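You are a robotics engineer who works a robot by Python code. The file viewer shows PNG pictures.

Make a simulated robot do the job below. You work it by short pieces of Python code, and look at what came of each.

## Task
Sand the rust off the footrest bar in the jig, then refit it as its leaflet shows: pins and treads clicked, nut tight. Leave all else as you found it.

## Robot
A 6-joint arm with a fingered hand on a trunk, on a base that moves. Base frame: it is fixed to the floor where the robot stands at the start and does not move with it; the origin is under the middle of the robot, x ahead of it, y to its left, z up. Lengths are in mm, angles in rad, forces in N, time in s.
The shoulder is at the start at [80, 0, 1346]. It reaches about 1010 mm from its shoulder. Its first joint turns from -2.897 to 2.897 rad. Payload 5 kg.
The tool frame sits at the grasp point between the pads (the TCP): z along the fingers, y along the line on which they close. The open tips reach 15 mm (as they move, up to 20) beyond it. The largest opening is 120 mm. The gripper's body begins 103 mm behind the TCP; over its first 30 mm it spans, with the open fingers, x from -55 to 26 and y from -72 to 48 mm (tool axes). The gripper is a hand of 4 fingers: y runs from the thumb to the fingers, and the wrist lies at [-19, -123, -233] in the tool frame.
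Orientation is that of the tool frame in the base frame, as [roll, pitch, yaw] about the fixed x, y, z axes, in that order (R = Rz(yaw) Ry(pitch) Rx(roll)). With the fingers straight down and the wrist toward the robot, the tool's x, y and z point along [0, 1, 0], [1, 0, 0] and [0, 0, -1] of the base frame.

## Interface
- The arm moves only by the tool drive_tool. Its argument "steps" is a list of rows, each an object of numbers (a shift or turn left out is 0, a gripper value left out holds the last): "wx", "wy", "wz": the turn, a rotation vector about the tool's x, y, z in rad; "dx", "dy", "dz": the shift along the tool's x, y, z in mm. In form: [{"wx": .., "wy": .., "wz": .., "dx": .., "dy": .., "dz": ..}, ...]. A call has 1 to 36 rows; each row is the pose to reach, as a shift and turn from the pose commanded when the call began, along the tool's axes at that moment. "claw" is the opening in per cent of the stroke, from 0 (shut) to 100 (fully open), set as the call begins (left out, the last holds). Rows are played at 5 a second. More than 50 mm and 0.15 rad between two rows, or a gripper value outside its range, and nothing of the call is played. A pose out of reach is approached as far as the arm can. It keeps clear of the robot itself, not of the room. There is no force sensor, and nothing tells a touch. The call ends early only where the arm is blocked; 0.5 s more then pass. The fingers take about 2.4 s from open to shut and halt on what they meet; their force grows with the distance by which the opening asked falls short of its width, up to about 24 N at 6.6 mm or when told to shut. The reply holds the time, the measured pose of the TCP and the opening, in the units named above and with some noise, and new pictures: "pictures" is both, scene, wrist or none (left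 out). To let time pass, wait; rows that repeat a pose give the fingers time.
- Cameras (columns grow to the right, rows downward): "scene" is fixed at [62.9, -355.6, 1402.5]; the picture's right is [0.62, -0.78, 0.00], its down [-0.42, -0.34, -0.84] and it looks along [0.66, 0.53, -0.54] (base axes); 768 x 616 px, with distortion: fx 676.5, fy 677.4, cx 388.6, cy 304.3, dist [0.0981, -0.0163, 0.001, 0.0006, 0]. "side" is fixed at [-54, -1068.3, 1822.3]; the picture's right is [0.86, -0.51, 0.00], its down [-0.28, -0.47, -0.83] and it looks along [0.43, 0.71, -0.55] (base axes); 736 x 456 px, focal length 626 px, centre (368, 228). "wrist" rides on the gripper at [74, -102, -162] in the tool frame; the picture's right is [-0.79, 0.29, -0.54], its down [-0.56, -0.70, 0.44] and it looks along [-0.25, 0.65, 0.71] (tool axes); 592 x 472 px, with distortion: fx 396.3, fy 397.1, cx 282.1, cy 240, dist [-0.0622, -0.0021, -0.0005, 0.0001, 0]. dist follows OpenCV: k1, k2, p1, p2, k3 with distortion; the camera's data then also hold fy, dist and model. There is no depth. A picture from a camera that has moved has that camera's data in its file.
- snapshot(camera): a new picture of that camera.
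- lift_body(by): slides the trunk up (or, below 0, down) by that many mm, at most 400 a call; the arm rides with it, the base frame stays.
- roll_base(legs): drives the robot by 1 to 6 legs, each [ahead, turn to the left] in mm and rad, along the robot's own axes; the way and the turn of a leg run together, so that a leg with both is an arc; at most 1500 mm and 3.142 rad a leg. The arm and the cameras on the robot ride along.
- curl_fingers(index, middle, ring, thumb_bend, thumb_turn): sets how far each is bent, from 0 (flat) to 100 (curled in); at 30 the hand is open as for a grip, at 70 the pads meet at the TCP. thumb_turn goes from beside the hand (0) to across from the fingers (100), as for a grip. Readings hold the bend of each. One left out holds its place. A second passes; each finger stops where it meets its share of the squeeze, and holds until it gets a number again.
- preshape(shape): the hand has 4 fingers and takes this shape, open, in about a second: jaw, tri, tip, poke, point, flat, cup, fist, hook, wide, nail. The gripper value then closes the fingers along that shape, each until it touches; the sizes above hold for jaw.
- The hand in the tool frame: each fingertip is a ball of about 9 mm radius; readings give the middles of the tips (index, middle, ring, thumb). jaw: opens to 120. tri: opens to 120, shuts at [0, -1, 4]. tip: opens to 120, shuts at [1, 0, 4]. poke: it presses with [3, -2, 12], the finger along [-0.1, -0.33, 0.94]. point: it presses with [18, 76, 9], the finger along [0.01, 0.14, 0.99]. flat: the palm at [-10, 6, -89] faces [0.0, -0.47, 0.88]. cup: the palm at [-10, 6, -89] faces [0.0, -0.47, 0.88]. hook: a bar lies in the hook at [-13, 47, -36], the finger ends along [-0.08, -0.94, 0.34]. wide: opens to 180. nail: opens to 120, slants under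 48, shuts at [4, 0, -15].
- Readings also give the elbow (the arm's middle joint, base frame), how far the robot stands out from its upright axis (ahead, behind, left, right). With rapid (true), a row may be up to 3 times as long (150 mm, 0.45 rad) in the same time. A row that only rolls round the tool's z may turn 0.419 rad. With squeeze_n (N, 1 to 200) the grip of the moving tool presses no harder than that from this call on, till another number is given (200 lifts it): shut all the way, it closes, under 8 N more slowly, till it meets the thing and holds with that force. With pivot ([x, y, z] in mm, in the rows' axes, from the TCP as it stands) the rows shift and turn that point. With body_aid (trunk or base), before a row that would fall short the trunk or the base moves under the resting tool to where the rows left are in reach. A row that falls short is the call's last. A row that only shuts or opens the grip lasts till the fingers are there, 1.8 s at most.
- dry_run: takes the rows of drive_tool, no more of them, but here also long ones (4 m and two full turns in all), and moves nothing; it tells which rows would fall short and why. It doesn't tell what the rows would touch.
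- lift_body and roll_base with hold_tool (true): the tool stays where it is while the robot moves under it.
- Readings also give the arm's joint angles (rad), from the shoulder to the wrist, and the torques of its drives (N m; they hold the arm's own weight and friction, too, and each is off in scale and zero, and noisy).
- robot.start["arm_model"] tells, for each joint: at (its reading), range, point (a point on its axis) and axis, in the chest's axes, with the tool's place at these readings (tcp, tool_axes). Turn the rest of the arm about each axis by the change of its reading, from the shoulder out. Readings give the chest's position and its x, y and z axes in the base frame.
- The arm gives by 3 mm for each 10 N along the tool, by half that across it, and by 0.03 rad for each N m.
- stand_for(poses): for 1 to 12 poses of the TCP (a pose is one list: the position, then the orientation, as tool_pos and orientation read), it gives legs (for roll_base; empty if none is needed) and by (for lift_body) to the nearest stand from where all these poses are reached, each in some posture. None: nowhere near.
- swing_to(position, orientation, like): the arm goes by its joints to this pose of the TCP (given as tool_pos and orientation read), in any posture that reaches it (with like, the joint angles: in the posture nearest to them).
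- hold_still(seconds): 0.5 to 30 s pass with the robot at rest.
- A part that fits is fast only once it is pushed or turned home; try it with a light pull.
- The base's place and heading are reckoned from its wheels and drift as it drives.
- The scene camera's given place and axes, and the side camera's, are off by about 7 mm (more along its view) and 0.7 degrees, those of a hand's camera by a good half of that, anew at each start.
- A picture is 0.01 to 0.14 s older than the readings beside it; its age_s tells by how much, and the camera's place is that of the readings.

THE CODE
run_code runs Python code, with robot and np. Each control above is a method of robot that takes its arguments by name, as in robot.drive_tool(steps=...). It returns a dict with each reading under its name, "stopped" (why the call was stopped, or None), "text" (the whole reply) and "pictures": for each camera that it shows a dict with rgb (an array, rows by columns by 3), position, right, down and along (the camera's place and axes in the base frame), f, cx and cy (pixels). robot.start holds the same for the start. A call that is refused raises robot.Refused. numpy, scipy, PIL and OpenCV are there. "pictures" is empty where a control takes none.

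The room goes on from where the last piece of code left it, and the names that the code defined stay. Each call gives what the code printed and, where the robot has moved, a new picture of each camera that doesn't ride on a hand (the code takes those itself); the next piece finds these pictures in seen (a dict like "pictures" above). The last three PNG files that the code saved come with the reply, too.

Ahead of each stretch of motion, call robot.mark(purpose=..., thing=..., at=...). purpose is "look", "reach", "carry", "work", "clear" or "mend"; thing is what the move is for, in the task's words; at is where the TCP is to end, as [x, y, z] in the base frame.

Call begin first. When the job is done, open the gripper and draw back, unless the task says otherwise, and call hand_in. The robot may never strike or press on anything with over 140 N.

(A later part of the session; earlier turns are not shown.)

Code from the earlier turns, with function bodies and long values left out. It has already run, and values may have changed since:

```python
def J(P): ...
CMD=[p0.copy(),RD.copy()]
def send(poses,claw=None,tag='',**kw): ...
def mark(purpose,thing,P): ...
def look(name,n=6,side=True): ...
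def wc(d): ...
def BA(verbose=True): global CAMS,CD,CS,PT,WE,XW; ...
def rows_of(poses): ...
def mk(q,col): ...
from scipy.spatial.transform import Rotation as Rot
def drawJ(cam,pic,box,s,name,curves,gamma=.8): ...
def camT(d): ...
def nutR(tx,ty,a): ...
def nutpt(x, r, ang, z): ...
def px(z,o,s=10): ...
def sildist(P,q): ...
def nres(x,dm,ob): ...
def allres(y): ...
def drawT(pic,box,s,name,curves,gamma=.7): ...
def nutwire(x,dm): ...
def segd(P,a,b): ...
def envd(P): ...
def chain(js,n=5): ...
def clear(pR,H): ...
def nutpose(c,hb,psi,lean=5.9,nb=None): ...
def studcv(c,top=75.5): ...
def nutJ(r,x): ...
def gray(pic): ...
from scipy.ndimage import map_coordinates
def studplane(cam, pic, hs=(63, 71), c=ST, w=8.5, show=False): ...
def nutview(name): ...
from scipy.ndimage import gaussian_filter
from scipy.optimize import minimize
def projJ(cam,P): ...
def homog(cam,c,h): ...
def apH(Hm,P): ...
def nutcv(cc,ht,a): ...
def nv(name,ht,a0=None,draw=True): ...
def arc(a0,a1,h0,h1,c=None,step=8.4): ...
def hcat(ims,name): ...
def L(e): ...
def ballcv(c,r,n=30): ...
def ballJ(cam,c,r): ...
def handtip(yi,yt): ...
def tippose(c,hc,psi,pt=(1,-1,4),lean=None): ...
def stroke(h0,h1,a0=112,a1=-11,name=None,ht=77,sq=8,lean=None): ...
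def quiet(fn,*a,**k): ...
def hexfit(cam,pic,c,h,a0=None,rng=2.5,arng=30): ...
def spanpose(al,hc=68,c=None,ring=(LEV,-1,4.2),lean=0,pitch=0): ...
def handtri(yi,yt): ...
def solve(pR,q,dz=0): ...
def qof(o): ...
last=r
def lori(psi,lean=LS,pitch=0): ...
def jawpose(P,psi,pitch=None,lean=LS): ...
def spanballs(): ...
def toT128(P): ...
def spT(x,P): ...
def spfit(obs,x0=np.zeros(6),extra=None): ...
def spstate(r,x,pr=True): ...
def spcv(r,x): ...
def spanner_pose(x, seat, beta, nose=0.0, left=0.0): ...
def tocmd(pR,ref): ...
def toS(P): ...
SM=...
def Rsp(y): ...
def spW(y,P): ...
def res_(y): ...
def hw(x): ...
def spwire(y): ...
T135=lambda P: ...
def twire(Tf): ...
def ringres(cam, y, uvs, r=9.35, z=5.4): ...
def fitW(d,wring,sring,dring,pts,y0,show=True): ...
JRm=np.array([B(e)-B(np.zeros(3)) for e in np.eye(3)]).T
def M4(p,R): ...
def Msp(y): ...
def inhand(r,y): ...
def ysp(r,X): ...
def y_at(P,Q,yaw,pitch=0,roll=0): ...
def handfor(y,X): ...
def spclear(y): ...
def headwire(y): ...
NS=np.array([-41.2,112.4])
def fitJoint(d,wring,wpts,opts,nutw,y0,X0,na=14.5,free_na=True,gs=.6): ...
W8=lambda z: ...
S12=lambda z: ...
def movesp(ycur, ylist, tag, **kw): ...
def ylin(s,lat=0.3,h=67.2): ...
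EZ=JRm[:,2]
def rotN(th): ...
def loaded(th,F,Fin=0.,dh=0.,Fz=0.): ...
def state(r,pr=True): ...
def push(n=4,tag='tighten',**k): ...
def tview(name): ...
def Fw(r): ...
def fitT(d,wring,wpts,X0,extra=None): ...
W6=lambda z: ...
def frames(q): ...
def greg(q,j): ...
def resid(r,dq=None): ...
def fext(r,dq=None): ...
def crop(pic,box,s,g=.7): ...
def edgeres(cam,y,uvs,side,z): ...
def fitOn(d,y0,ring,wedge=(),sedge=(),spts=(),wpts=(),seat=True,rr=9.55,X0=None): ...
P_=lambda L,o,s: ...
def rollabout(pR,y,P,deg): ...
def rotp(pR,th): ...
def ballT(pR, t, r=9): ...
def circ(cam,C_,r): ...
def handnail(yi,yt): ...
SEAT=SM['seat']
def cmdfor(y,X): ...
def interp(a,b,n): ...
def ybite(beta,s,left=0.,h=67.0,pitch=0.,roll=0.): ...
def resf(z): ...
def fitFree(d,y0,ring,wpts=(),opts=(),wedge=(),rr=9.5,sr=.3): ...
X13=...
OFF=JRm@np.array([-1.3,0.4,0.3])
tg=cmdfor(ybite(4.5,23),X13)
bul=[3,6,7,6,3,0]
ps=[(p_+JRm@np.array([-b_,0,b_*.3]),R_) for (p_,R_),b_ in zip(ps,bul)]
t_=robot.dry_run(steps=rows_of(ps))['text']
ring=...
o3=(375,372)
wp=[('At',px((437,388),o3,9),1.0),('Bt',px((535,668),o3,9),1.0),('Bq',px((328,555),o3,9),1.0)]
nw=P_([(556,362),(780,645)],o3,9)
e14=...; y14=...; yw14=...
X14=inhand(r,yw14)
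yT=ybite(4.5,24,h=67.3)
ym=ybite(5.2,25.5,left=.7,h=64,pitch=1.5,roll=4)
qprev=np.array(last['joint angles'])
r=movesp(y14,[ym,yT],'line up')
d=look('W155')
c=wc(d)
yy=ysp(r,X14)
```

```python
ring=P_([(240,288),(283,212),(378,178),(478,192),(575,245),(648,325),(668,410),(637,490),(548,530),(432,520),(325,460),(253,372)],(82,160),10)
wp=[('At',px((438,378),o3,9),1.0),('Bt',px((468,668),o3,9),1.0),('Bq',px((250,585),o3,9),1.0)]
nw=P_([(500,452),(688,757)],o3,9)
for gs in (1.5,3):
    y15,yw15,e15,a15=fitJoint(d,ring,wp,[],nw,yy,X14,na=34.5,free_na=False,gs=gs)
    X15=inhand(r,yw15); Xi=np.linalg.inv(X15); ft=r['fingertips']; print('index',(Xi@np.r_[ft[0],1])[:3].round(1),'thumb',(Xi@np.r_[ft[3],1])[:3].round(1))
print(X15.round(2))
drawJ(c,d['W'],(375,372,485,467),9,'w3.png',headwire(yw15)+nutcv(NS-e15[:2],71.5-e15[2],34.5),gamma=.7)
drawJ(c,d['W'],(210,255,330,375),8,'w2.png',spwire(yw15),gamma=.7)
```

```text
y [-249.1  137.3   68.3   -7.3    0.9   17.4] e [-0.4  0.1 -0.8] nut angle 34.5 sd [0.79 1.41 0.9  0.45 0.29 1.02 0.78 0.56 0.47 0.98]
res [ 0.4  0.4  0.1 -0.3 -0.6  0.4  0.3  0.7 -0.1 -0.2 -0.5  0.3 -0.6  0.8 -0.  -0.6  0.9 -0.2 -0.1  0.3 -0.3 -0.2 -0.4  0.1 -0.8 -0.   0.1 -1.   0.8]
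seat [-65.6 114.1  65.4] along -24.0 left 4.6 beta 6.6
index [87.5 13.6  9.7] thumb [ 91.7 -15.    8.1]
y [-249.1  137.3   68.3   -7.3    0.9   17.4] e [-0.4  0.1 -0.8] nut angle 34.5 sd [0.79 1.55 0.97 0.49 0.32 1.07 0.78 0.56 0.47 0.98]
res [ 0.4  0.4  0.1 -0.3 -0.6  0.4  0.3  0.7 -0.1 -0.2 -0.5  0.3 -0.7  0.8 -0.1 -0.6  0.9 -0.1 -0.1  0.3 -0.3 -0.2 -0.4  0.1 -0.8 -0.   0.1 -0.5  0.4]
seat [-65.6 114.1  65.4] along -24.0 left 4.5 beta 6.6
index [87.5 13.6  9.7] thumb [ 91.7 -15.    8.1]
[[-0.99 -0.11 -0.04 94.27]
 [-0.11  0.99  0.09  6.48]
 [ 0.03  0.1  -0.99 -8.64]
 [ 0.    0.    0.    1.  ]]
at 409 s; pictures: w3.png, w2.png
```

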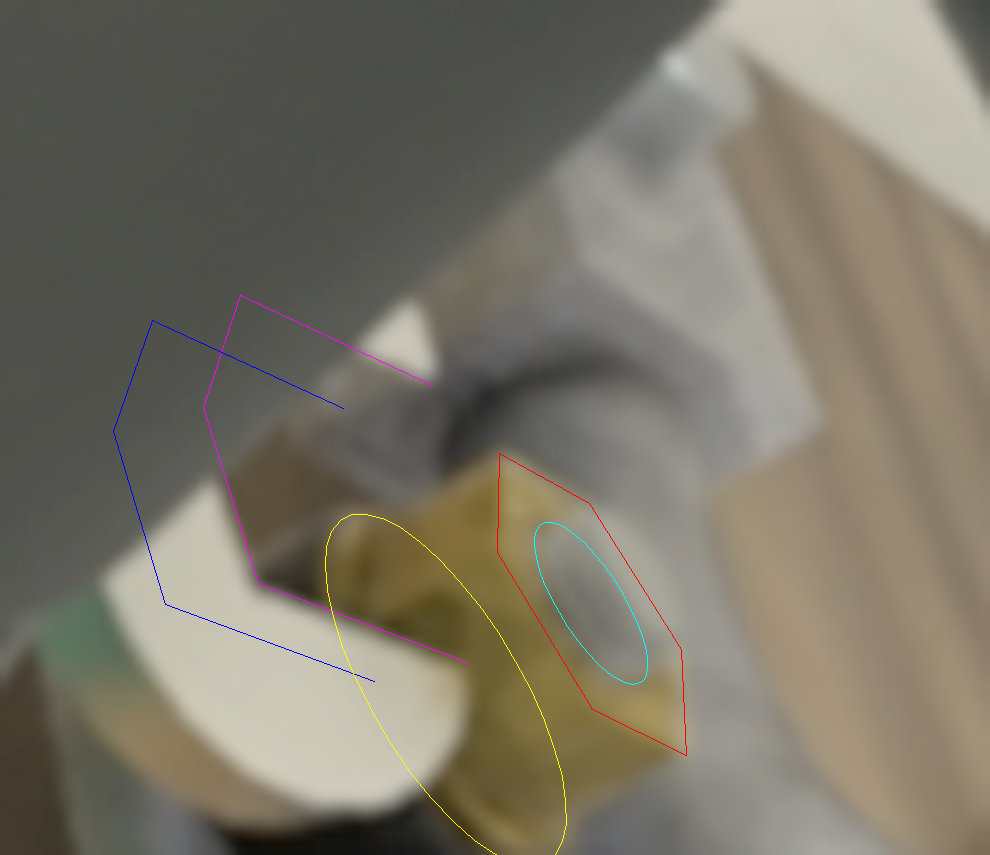

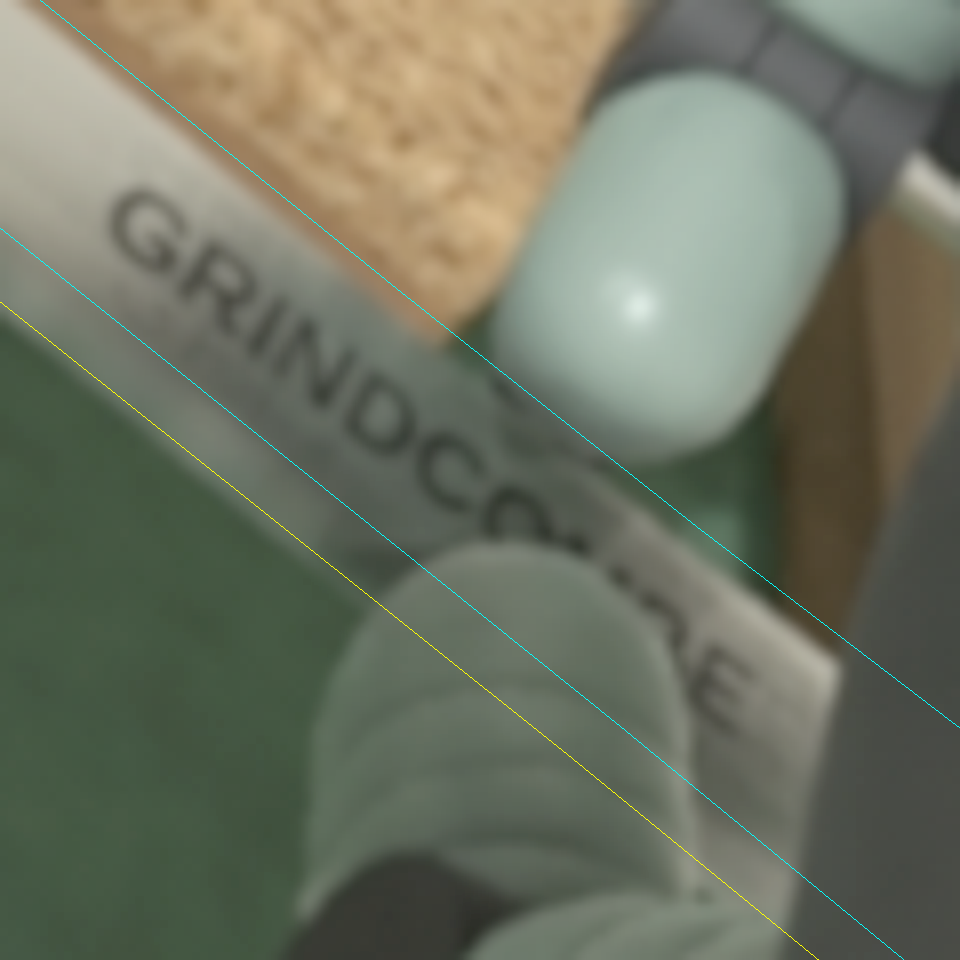

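```python
yT=ybite(4.5,25,h=67.5,roll=-2.5)
ys=[ybite(6.6+(4.5-6.6)*t,24+2*np.sin(np.pi*t*.85),left=4.5*(1-t),h=65.4+2.1*min(1,1.5*t),pitch=.9*(1-t),roll=17.4-19.9*t) for t in (.34,.67)]+[yT]
qprev=np.array(last['joint angles'])
mark('work','nut',J(cmdfor(yT,X15)[0]))
r=movesp(y15,ys,'line up'); print(r['fingertips'],r['gripper_width'],fext(r,np.array(r['joint angles'])-qprev))
d=look('W156'); c=wc(d); yy=ysp(r,X15); print(yy.round(1),spW(yy,SEAT).round(1))
drawJ(c,d['W'],(82,160,182,240),10,'w.png',spwire(yy),gamma=.7)
drawJ(c,d['W'],(375,372,485,467),9,'w3.png',headwire(yy)+nutcv(NS,71.5,34.5),gamma=.7)
drawJ(CS,d['S'],(345,270,440,335),10,'s.png',spwire(yy),gamma=.7)
```

```text
line up t 410.1 J [-153.72  129.67   61.51] psi 87.2 err [-1.23  0.81 -0.02] rot(mrad) [-0.5  2.5 -1.4] w 6.4 stop None
[[5.1, 10.9, -14.9], [-10.8, -3.1, -69.2], [-32.7, -5.3, -78.6], [4.1, -18.7, -14.3]] 6.4 [-0.  -0.4  1.8]
[-247.8  140.6   66.8   -9.2   -0.1   -2.9] [-65.1 111.3  67.1]
at 410 s; pictures: scene, side, w.png, w3.png, s.png
```

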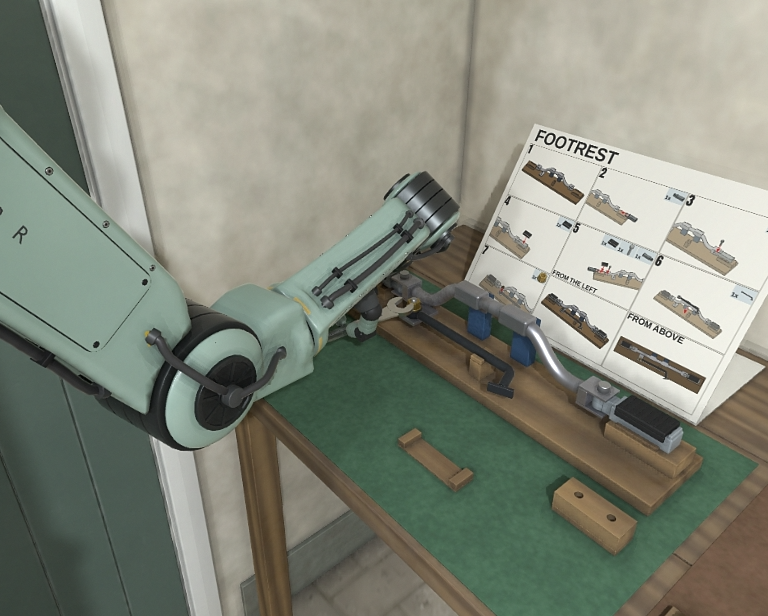

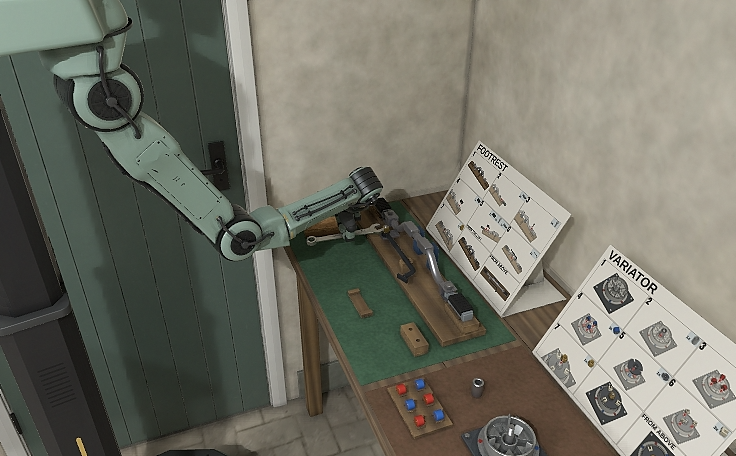

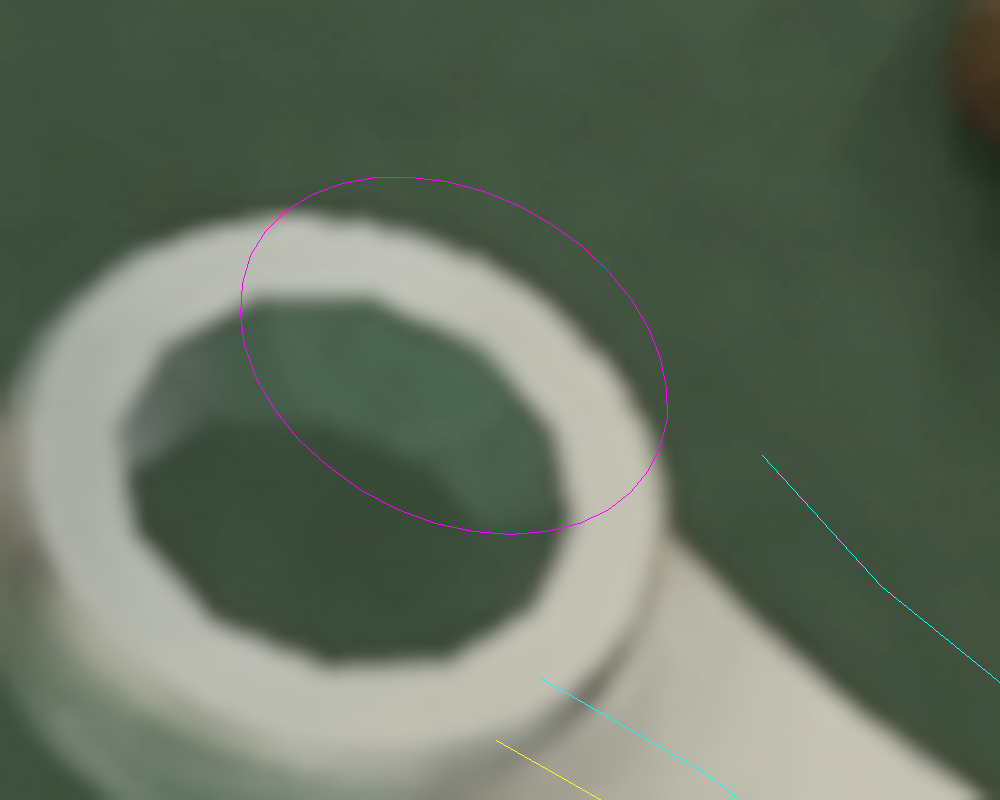

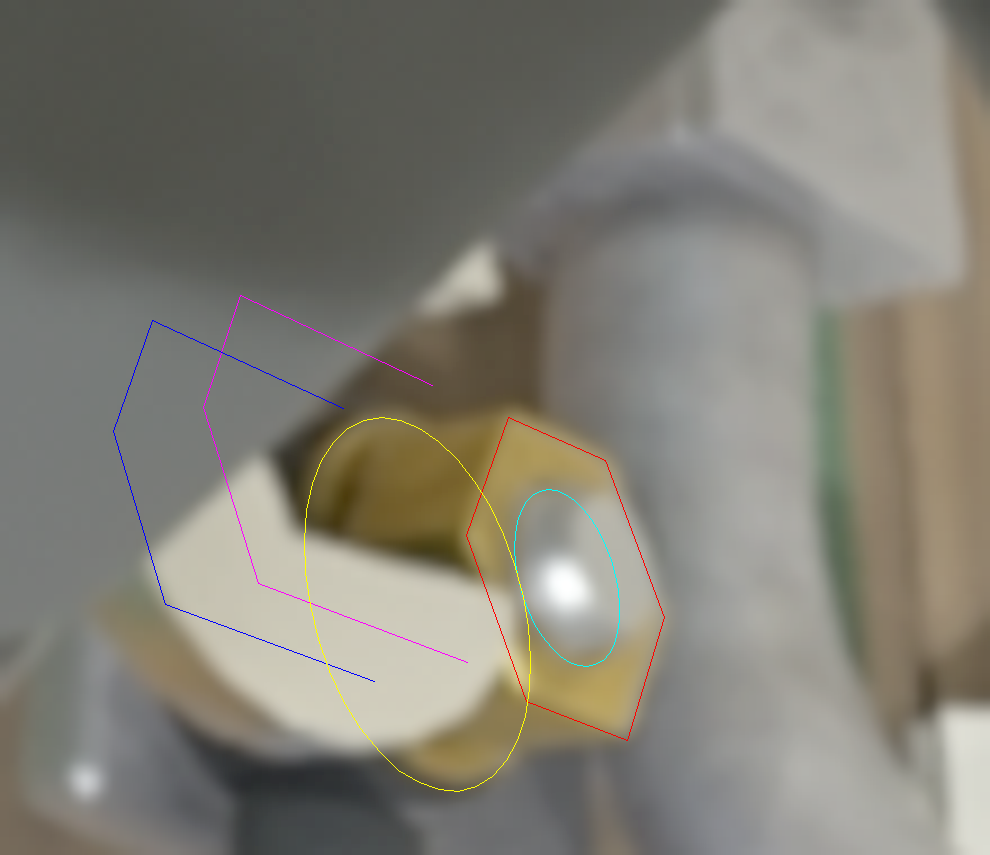

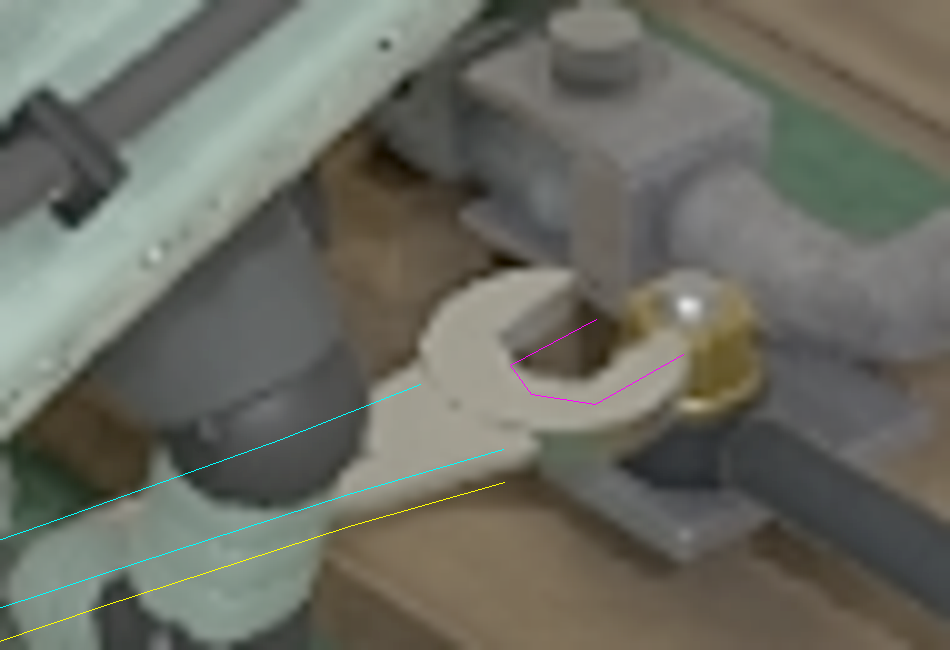

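```python
ring=P_([(115,435),(160,350),(258,298),(375,297),(480,345),(552,425),(568,522),(535,610),(452,662),(330,665),(215,618),(135,530)],(82,160),10)
wp=[('At',px((503,297),o3,9),1.0),('Bt',px((515,598),o3,9),1.5),('Bq',px((297,528),o3,9),1.0)]
nw=P_([(510,413),(630,740),(667,615)],o3,9)
oS=(345,270)
op=[(CS,'At',px((577,284),oS,10),.7),(CS,'A',px((497,338),oS,10),.7),(CS,'Bq',px((590,385),oS,10),.7),(CS,'Bt',px((676,335),oS,10),.8)]
crop(d['D'],(300,215,395,252),12).save('d.png')
y16,yw16,e16,a16=fitJoint(d,ring,wp,op,nw,yy,X15,na=34.5,free_na=False,gs=2)
X16=inhand(r,yw16); Xi=np.linalg.inv(X16); ft=r['fingertips']; print('index',(Xi@np.r_[ft[0],1])[:3].round(1),'thumb',(Xi@np.r_[ft[3],1])[:3].round(1)); print(X16.round(2))
drawJ(CD,d['D'],(300,215,395,252),12,'d.png',spwire(y16),gamma=.8)
drawJ(c,d['W'],(210,255,330,375),8,'w2.png',spwire(yw16),gamma=.7)
drawJ(CS,d['S'],(345,270,440,335),10,'s.png',spwire(y16),gamma=.7)
```

```text
y [-248.1  134.3   63.9   -6.    -1.8    5. ] e [ 0.2 -0.1 -0.4] nut angle 34.4 sd [0.67 1.   1.31 0.32 0.42 1.31 0.67 0.39 0.53 0.91]
res [ 0.9  0.1 -0.4 -0.1 -0.   0.4 -0.3  0.5  0.3 -0.6 -0.4  0.3 -0.8  1.   0.2 -0.7 -0.2  0.   0.3 -0.4  0.2 -0.4 -0.3 -0.  -0.8 -1.2  0.3  0.1  0.1 -0.4  0.1
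 -0.1  0.2 -0.1 -0.4 -0.1 -0.2 -0.7  0. ]
seat [-64.2 115.2  69.8] along -22.4 left 5.9 beta 7.9
index [88.7 15.9  8.2] thumb [ 91.3 -13.6   8.9]
[[-1.   -0.05 -0.   94.54]
 [-0.05  1.   -0.04  0.17]
 [ 0.   -0.04 -1.   -6.36]
 [ 0.    0.    0.    1.  ]]
at 410 s; pictures: d.png, w2.png, s.png
```

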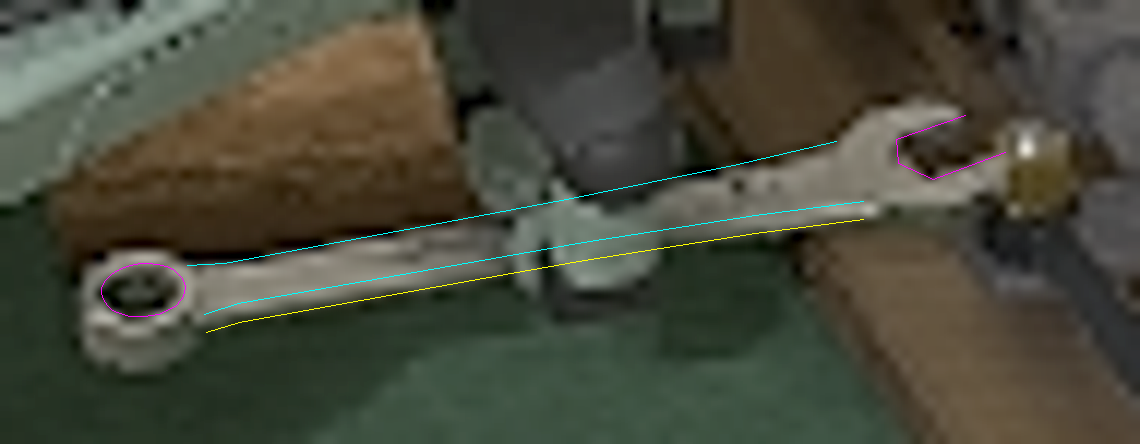

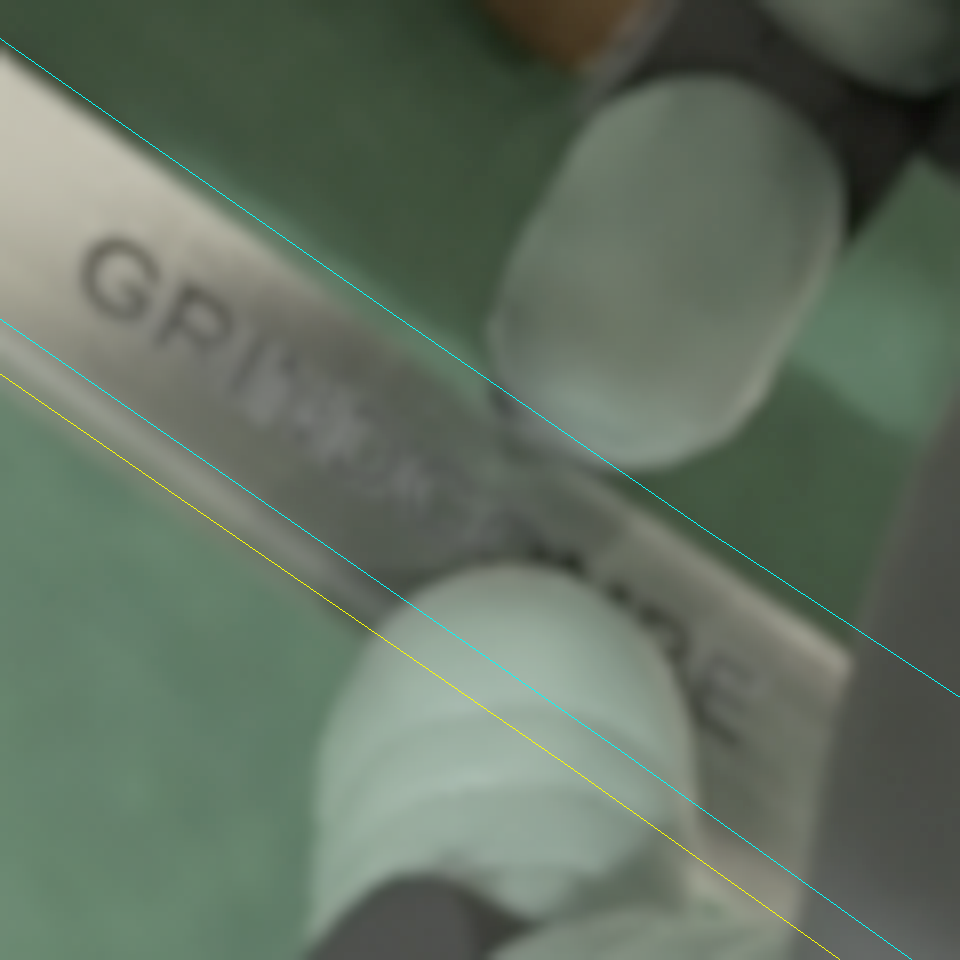

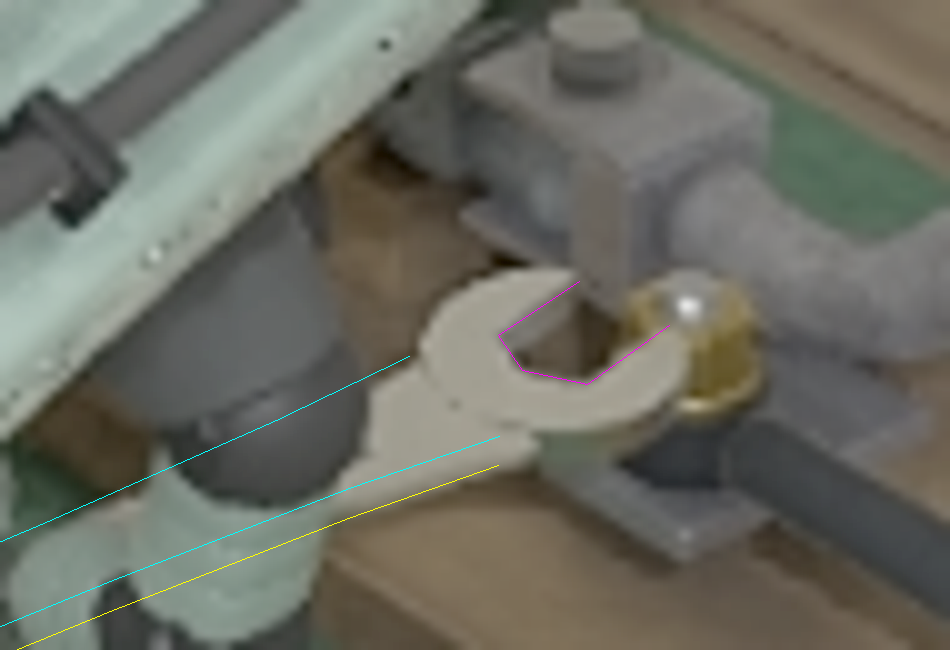

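```python
yT=ybite(4.5,24.5,h=67.2)
ys=[ybite(6.5,25.5,left=3.5,h=68.5,pitch=-.9,roll=2.5),yT]
qprev=np.array(last['joint angles'])
mark('work','nut',J(cmdfor(yT,X16)[0]))
r=movesp(y16,ys,'line up'); print(r['fingertips'],r['gripper_width'],fext(r,np.array(r['joint angles'])-qprev))
d=look('W157'); c=wc(d); yy=ysp(r,X16); print(yy.round(1),spW(yy,SEAT).round(1))
drawJ(c,d['W'],(72,172,172,252),10,'w.png',spwire(yy),gamma=.7)
drawJ(c,d['W'],(375,372,485,467),9,'w3.png',headwire(yy)+nutcv(NS,71.5,34.5),gamma=.7)
drawJ(CS,d['S'],(345,270,440,335),10,'s.png',spwire(yy),gamma=.7)
```

```text
line up t 410.7 J [-155.06  128.02   60.01] psi 83.8 err [-1.79 -0.88 -1.41] rot(mrad) [-0.9  0.8 -3.6] w 6.4 stop None
[[5.1, 10.9, -14.9], [-10.8, -3.1, -69.2], [-32.7, -5.3, -78.6], [4.1, -18.7, -14.3]] 6.4 [-0.4  0.   1.6]
[-249.   138.6   66.1   -9.3   -0.1    0. ] [-66.4 109.1  66.4]
at 411 s; pictures: scene, side, w.png, w3.png, s.png
```

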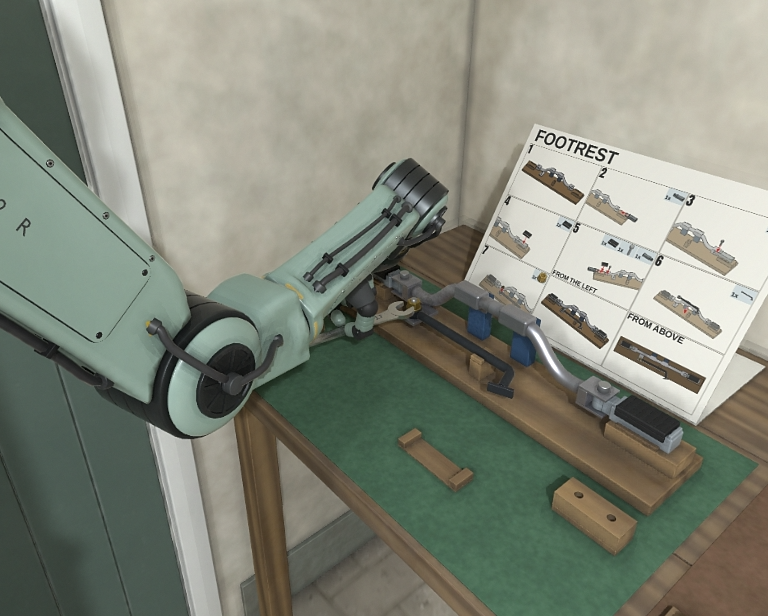

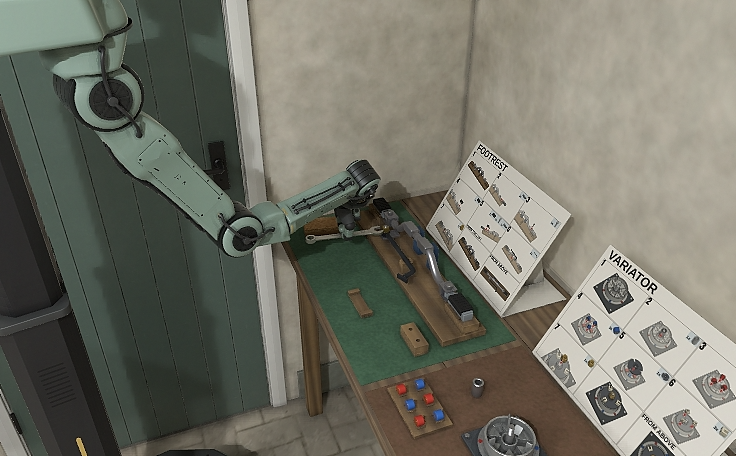

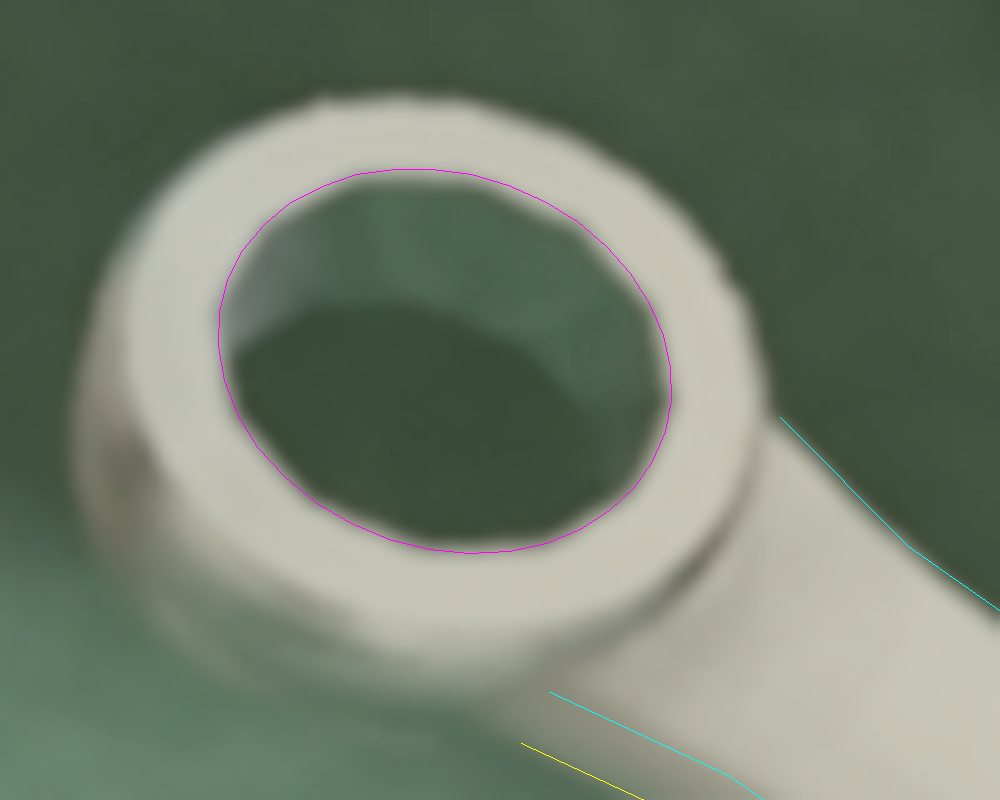

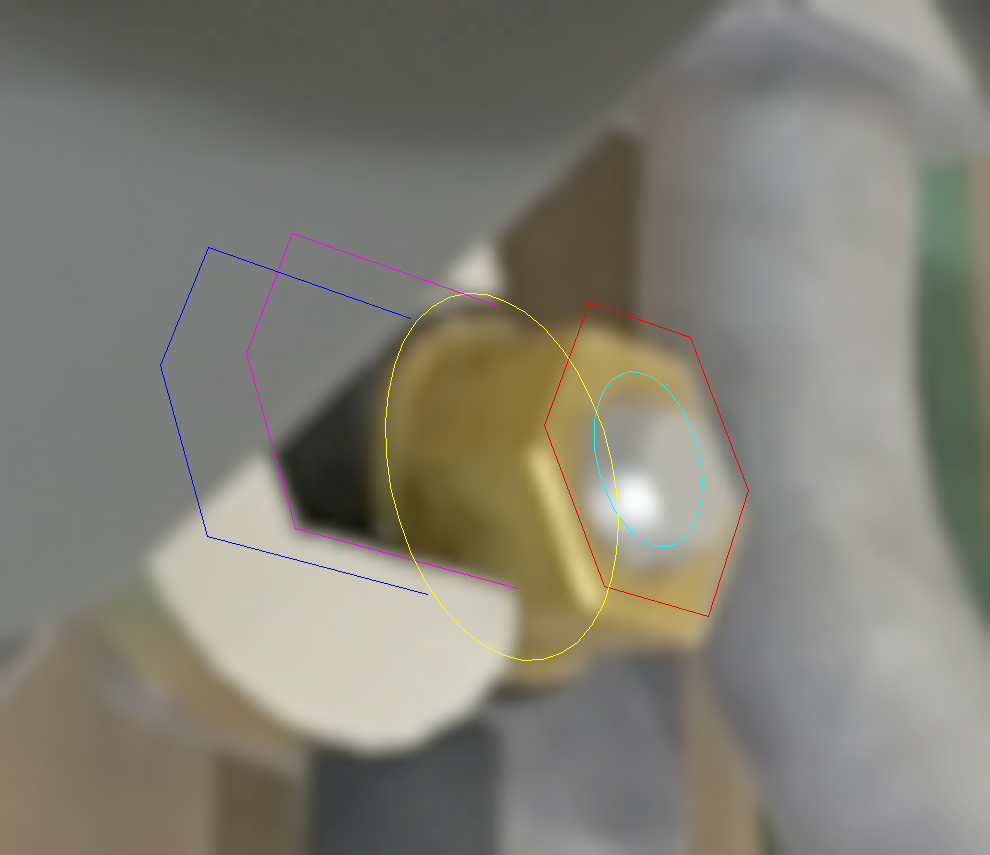

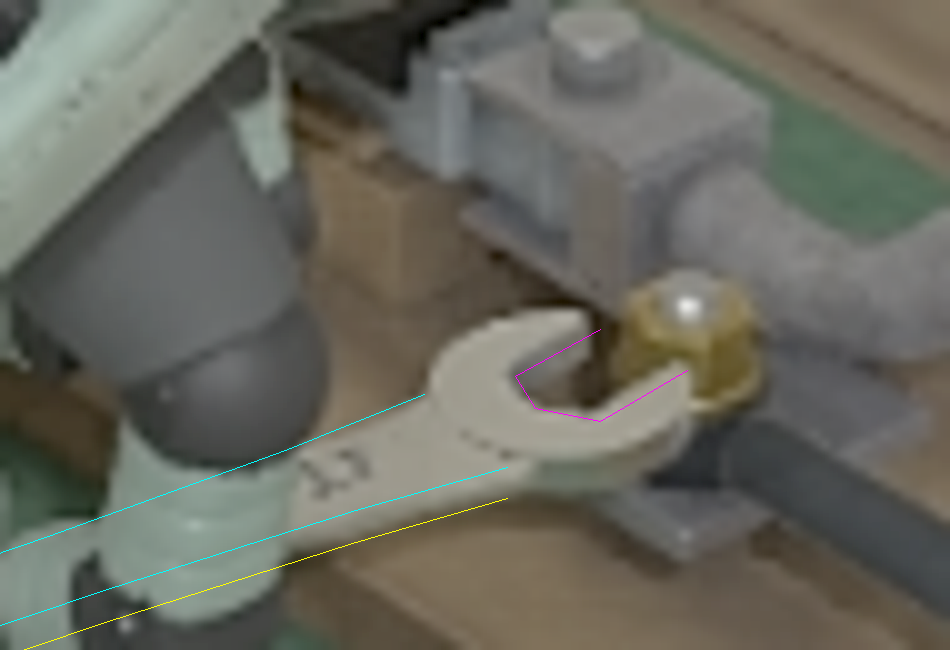

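```python
ring=P_([(220,318),(263,230),(360,180),(477,180),(580,228),(652,305),(668,402),(637,490),(553,542),(432,545),(317,498),(237,410)],(72,172),10)
wp=[('At',px((503,298),o3,9),1.0),('Bt',px((517,598),o3,9),1.5),('Bq',px((297,528),o3,9),1.0)]
nw=P_([(580,322),(530,452),(597,618),(700,643),(745,515)],o3,9)
op=[(CS,'At',px((588,322),oS,10),.7),(CS,'A',px((508,370),oS,10),.7),(CS,'Bq',px((600,415),oS,10),.7),(CS,'Bt',px((685,367),oS,10),.8)]
y17,yw17,e17,a17=fitJoint(d,ring,wp,op,nw,yy,X16,na=34.5,free_na=False,gs=1)
X17=inhand(r,yw17); print(X17.round(2))
```

```text
y [-248.7  140.3   66.2   -9.3   -0.2   -0.5] e [0.2 1.5 0.4] nut angle 34.7 sd [0.63 0.76 1.21 0.25 0.39 1.2  0.63 0.29 0.52 0.81]
res [ 0.4  0.1 -0.4 -0.1 -0.2  0.5 -0.5  0.5  0.2 -0.6 -0.4  0.3 -0.7  0.8  0.2 -0.8  0.2 -0.1  1.   0.   0.2 -0.1 -0.8 -0.3 -0.4 -0.7  0.2  0.7  0.9 -0.2 -0.1
 -0.8  0.1 -0.2 -0.5 -0.2  0.2  1.5  0.4  0.2 -0.   0.1  0.1]
seat [-66.1 110.6  66.9] along -25.0 left 0.2 beta 4.6
[[-1.   -0.05  0.   94.49]
 [-0.05  1.   -0.03  0.3 ]
 [ 0.   -0.03 -1.   -6.06]
 [ 0.    0.    0.    1.  ]]
at 411 s; pictures: none, as the robot has not moved
```

```python
ys=[ybite(4.6,s,h=66.9,pitch=-.2,roll=-.5) for s in (19,14,9,4.5,0.6)]
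qprev=np.array(last['joint angles'])
mark('work','nut',J(cmdfor(ys[-1],X17)[0]))
r=movesp(y17,ys,'slide on'); print(r['fingertips'],r['gripper_width'],fext(r,np.array(r['joint angles'])-qprev))
d=look('W158'); c=wc(d); yy=ysp(r,X17); print(yy.round(1),spW(yy,SEAT).round(1))
drawJ(c,d['W'],(72,172,172,252),10,'w.png',spwire(yy),gamma=.7)
drawJ(c,d['W'],(375,372,485,467),9,'w3.png',headwire(yy)+nutcv(NS,71.5,34.5),gamma=.7)
drawJ(CS,d['S'],(345,270,440,335),10,'s.png',spwire(yy),gamma=.7)
```

```text
slide on t 412.2 J [-131.36  130.62   61.01] psi 83.6 err [-2.4  -0.02 -0.45] rot(mrad) [-2.8 -1.4 -0.4] w 6.6 stop None
[[5.1, 10.9, -14.9], [-10.8, -3.1, -69.2], [-32.7, -5.3, -78.6], [3.0, -18.8, -14.5]] 6.6 [ 0.1 -2.1  0.8]
[-225.2  141.6   66.6   -9.5   -0.3   -0.4] [-42.7 111.4  67.6]
at 412 s; pictures: scene, side, w.png, w3.png, s.png
```

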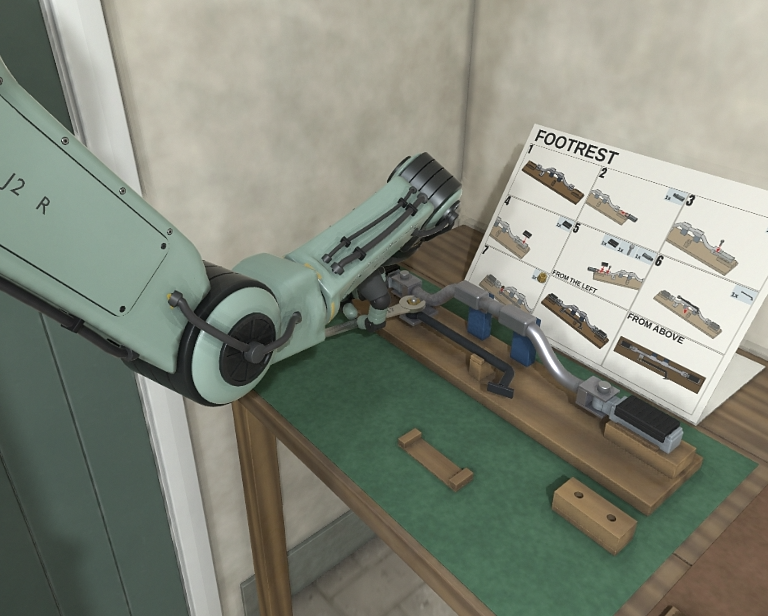

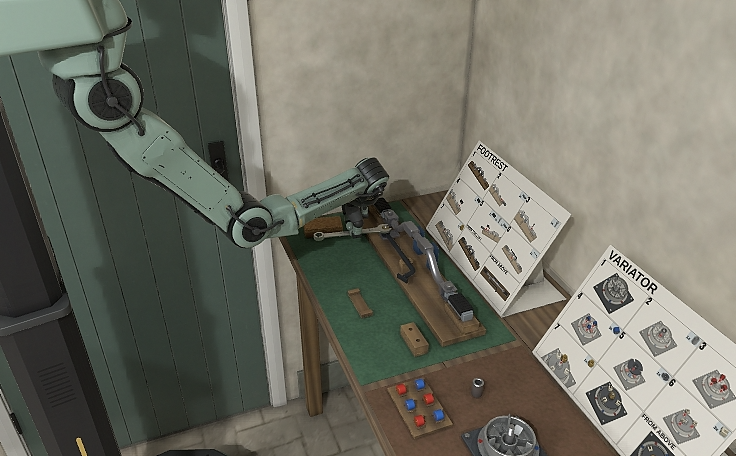

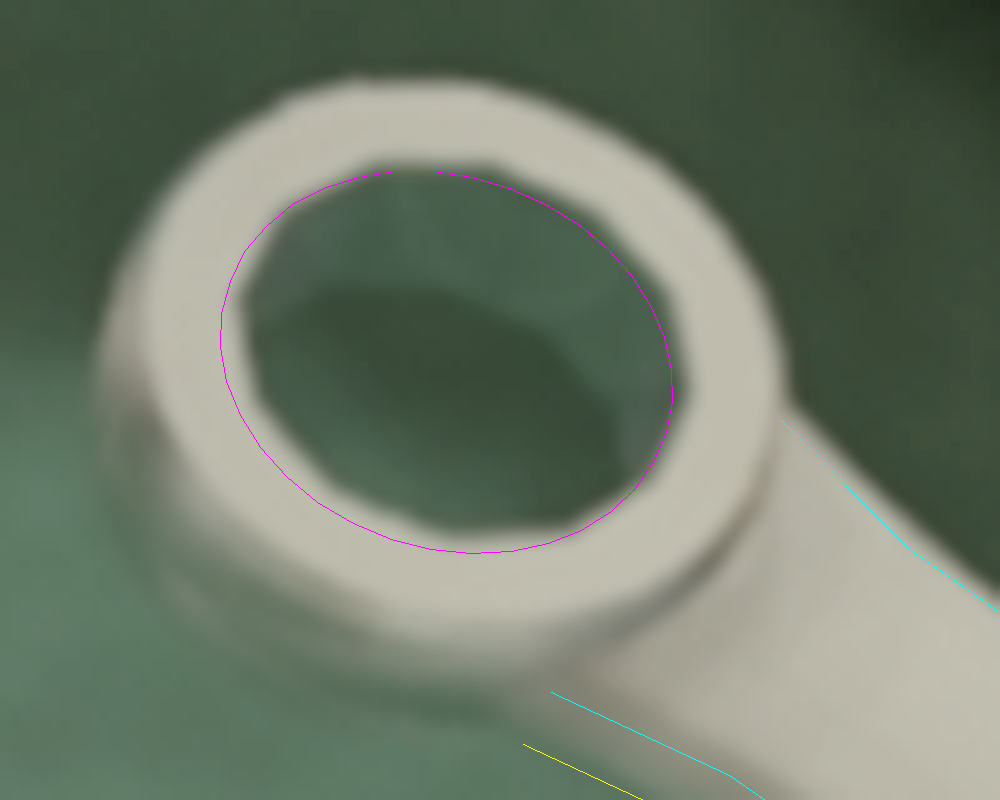

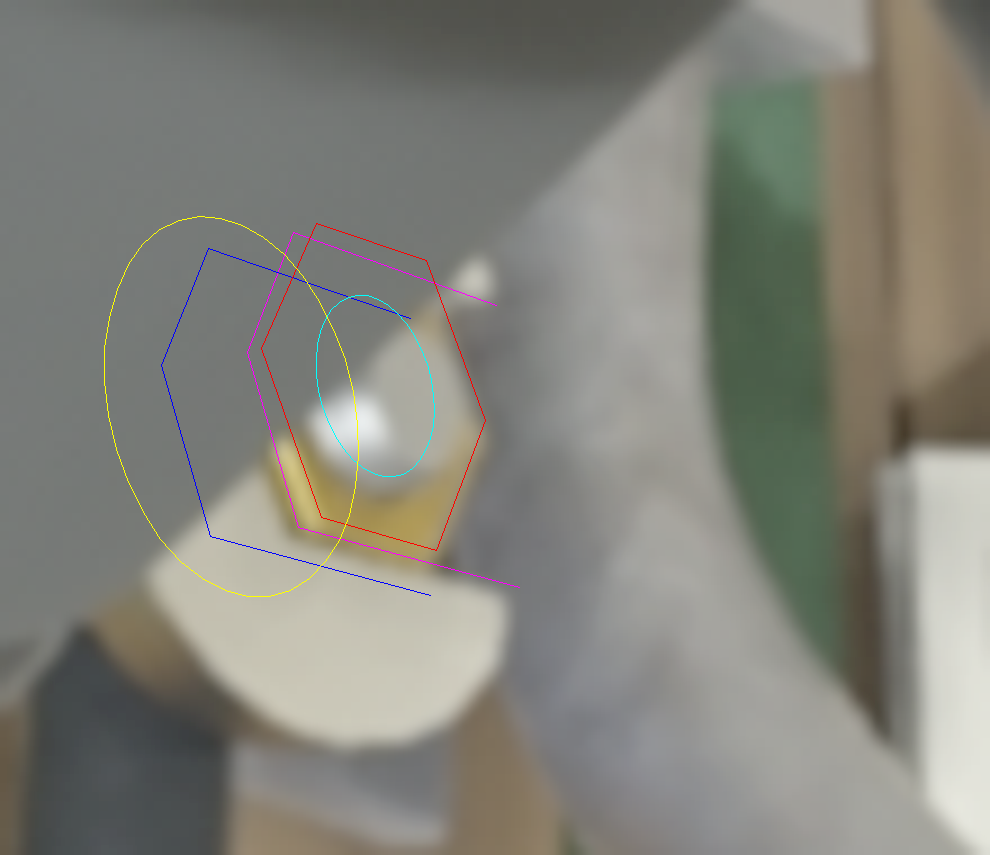

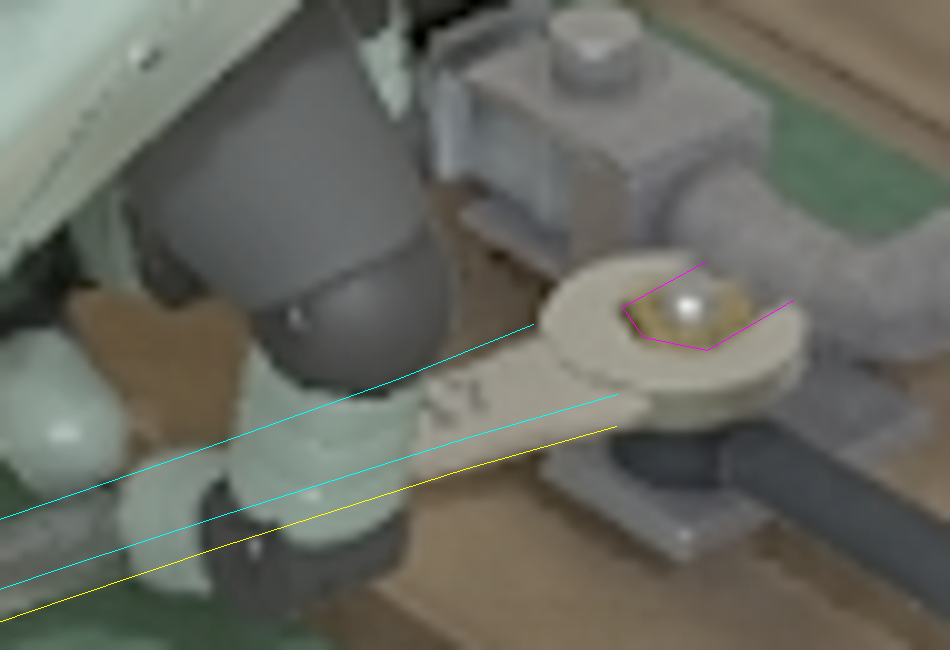

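```python
def ringauto(d,y0,h=66.9,rng=7):
    c=wc(d); im=gaussian_filter(d['W']['rgb'].astype(float).mean(2),.7)
    t=np.linspace(0,2*np.pi,48,endpoint=False); U=np.c_[np.cos(t),np.sin(t)]
    def sc(x):
        y=y_at(SEAT,(NS[0],NS[1],h),*x); R_=Rsp(y); s=[]
        for rr in (8.6,10.3,12.2):
            q=projJ(c,y[:3]+np.c_[U*rr,np.full(48,5.4)]@R_.T); s.append(map_coordinates(im,[q[:,1],q[:,0]],order=1))
        return -(np.sqrt(np.maximum(s[1]-s[0],0)+4).mean()-.06*np.std(np.r_[s[1],s[2]]))
    G=[np.array([y0[3]+a,b,0]) for a in np.arange(-rng,rng+.01,.35) for b in np.arange(-4,4.01,.35)]
    x=min(G,key=sc); x=minimize(sc,x,method='Nelder-Mead',options=dict(initial_simplex=x+np.r_[np.zeros((1,3)),np.diag([.2,.2,3])])).x
    return y_at(SEAT,(NS[0],NS[1],h),*x),-sc(x)
M2=M4(CMD[0],CMD[1]); C2=dict(th=0.,dr=0.,dh=0.); TR=[]
RAD0=-(JRm@Rsp(y17)[:,0])
def pose2(th,dr,dh):
    M=M2.copy(); M[:3,3]+=dr*RAD0+dh*EZ; M=rotN(th)@M; return M[:3,3],M[:3,:3]
def view2(name,r,qprev,show=True):
    d=look(name); c=wc(d); y,s=ringauto(d,ysp(r,X17)); X=inhand(r,y); Xi=np.linalg.inv(X); ft=r['fingertips']
    f=fext(r,np.array(r['joint angles'])-qprev); th_=(Xi@np.r_[ft[3],1])[:3]; L=185-th_[0]
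    print('beta %.1f pitch %.1f roll %.1f score %.1f | F'%(y[3]+13.9,y[4],y[5],s),f,'lever %.0f torque %.2f'%(L,f[0]*L/1000),'| index',(Xi@np.r_[ft[0],1])[:3].round(1),'thumb',th_.round(1),'| tips',ft[0],ft[3],r['gripper_width'])
    TR.append((name,y[3]+13.9,f[0],L))
    if show:
        drawJ(c,d['W'],(50,150,505,472),2.1,'w.png',spwire(y)[:2],gamma=.8)
        drawJ(CS,d['S'],(320,255,440,345),8,'s.png',[],gamma=.7)
    return d,y
def push2(name,n,claw=None,sq=None,**k):
    a=dict(C2); b=dict(C2); b.update(k)
    ps=[pose2(*[a[x]+(b[x]-a[x])*t for x in ('th','dr','dh')]) for t in np.arange(1,n+1)/n]
    t_=robot.dry_run(steps=rows_of(ps))['text'].split('\n')[0]; assert t_.startswith('every'),t_
    mark('work','nut',J(ps[-1][0])); qprev=np.array(last['joint angles'])
    r=send(ps,claw,'tighten',**({} if sq is None else dict(squeeze_n=sq))); C2.update(b); return view2(name,r,qprev)
y_,s_=ringauto(d,yy); print(y_.round(1),s_)
d,y=push2('W159',3,th=8.5,dr=.5)
```

```text
[-224.4  137.5   74.    -7.9    2.2   -6.4] 8.806450839140757
tighten t 413.2 J [-128.15  141.     61.61] psi 75.2 err [-2.37 -2.56  0.15] rot(mrad) [-1.8  5.5 -2.1] w 6.3 stop None
beta 0.3 pitch 2.3 roll -5.6 score 9.4 | F [ 6.6 -2.6  2.1] lever 95 torque 0.63 | index [89.1 17.8  6.9] thumb [ 89.7 -12.6   5.7] | tips [4.6, 10.1, -14.7] [3.4, -20.3, -15.2] 6.3
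at 413 s; pictures: scene, side, w.png, s.png
```

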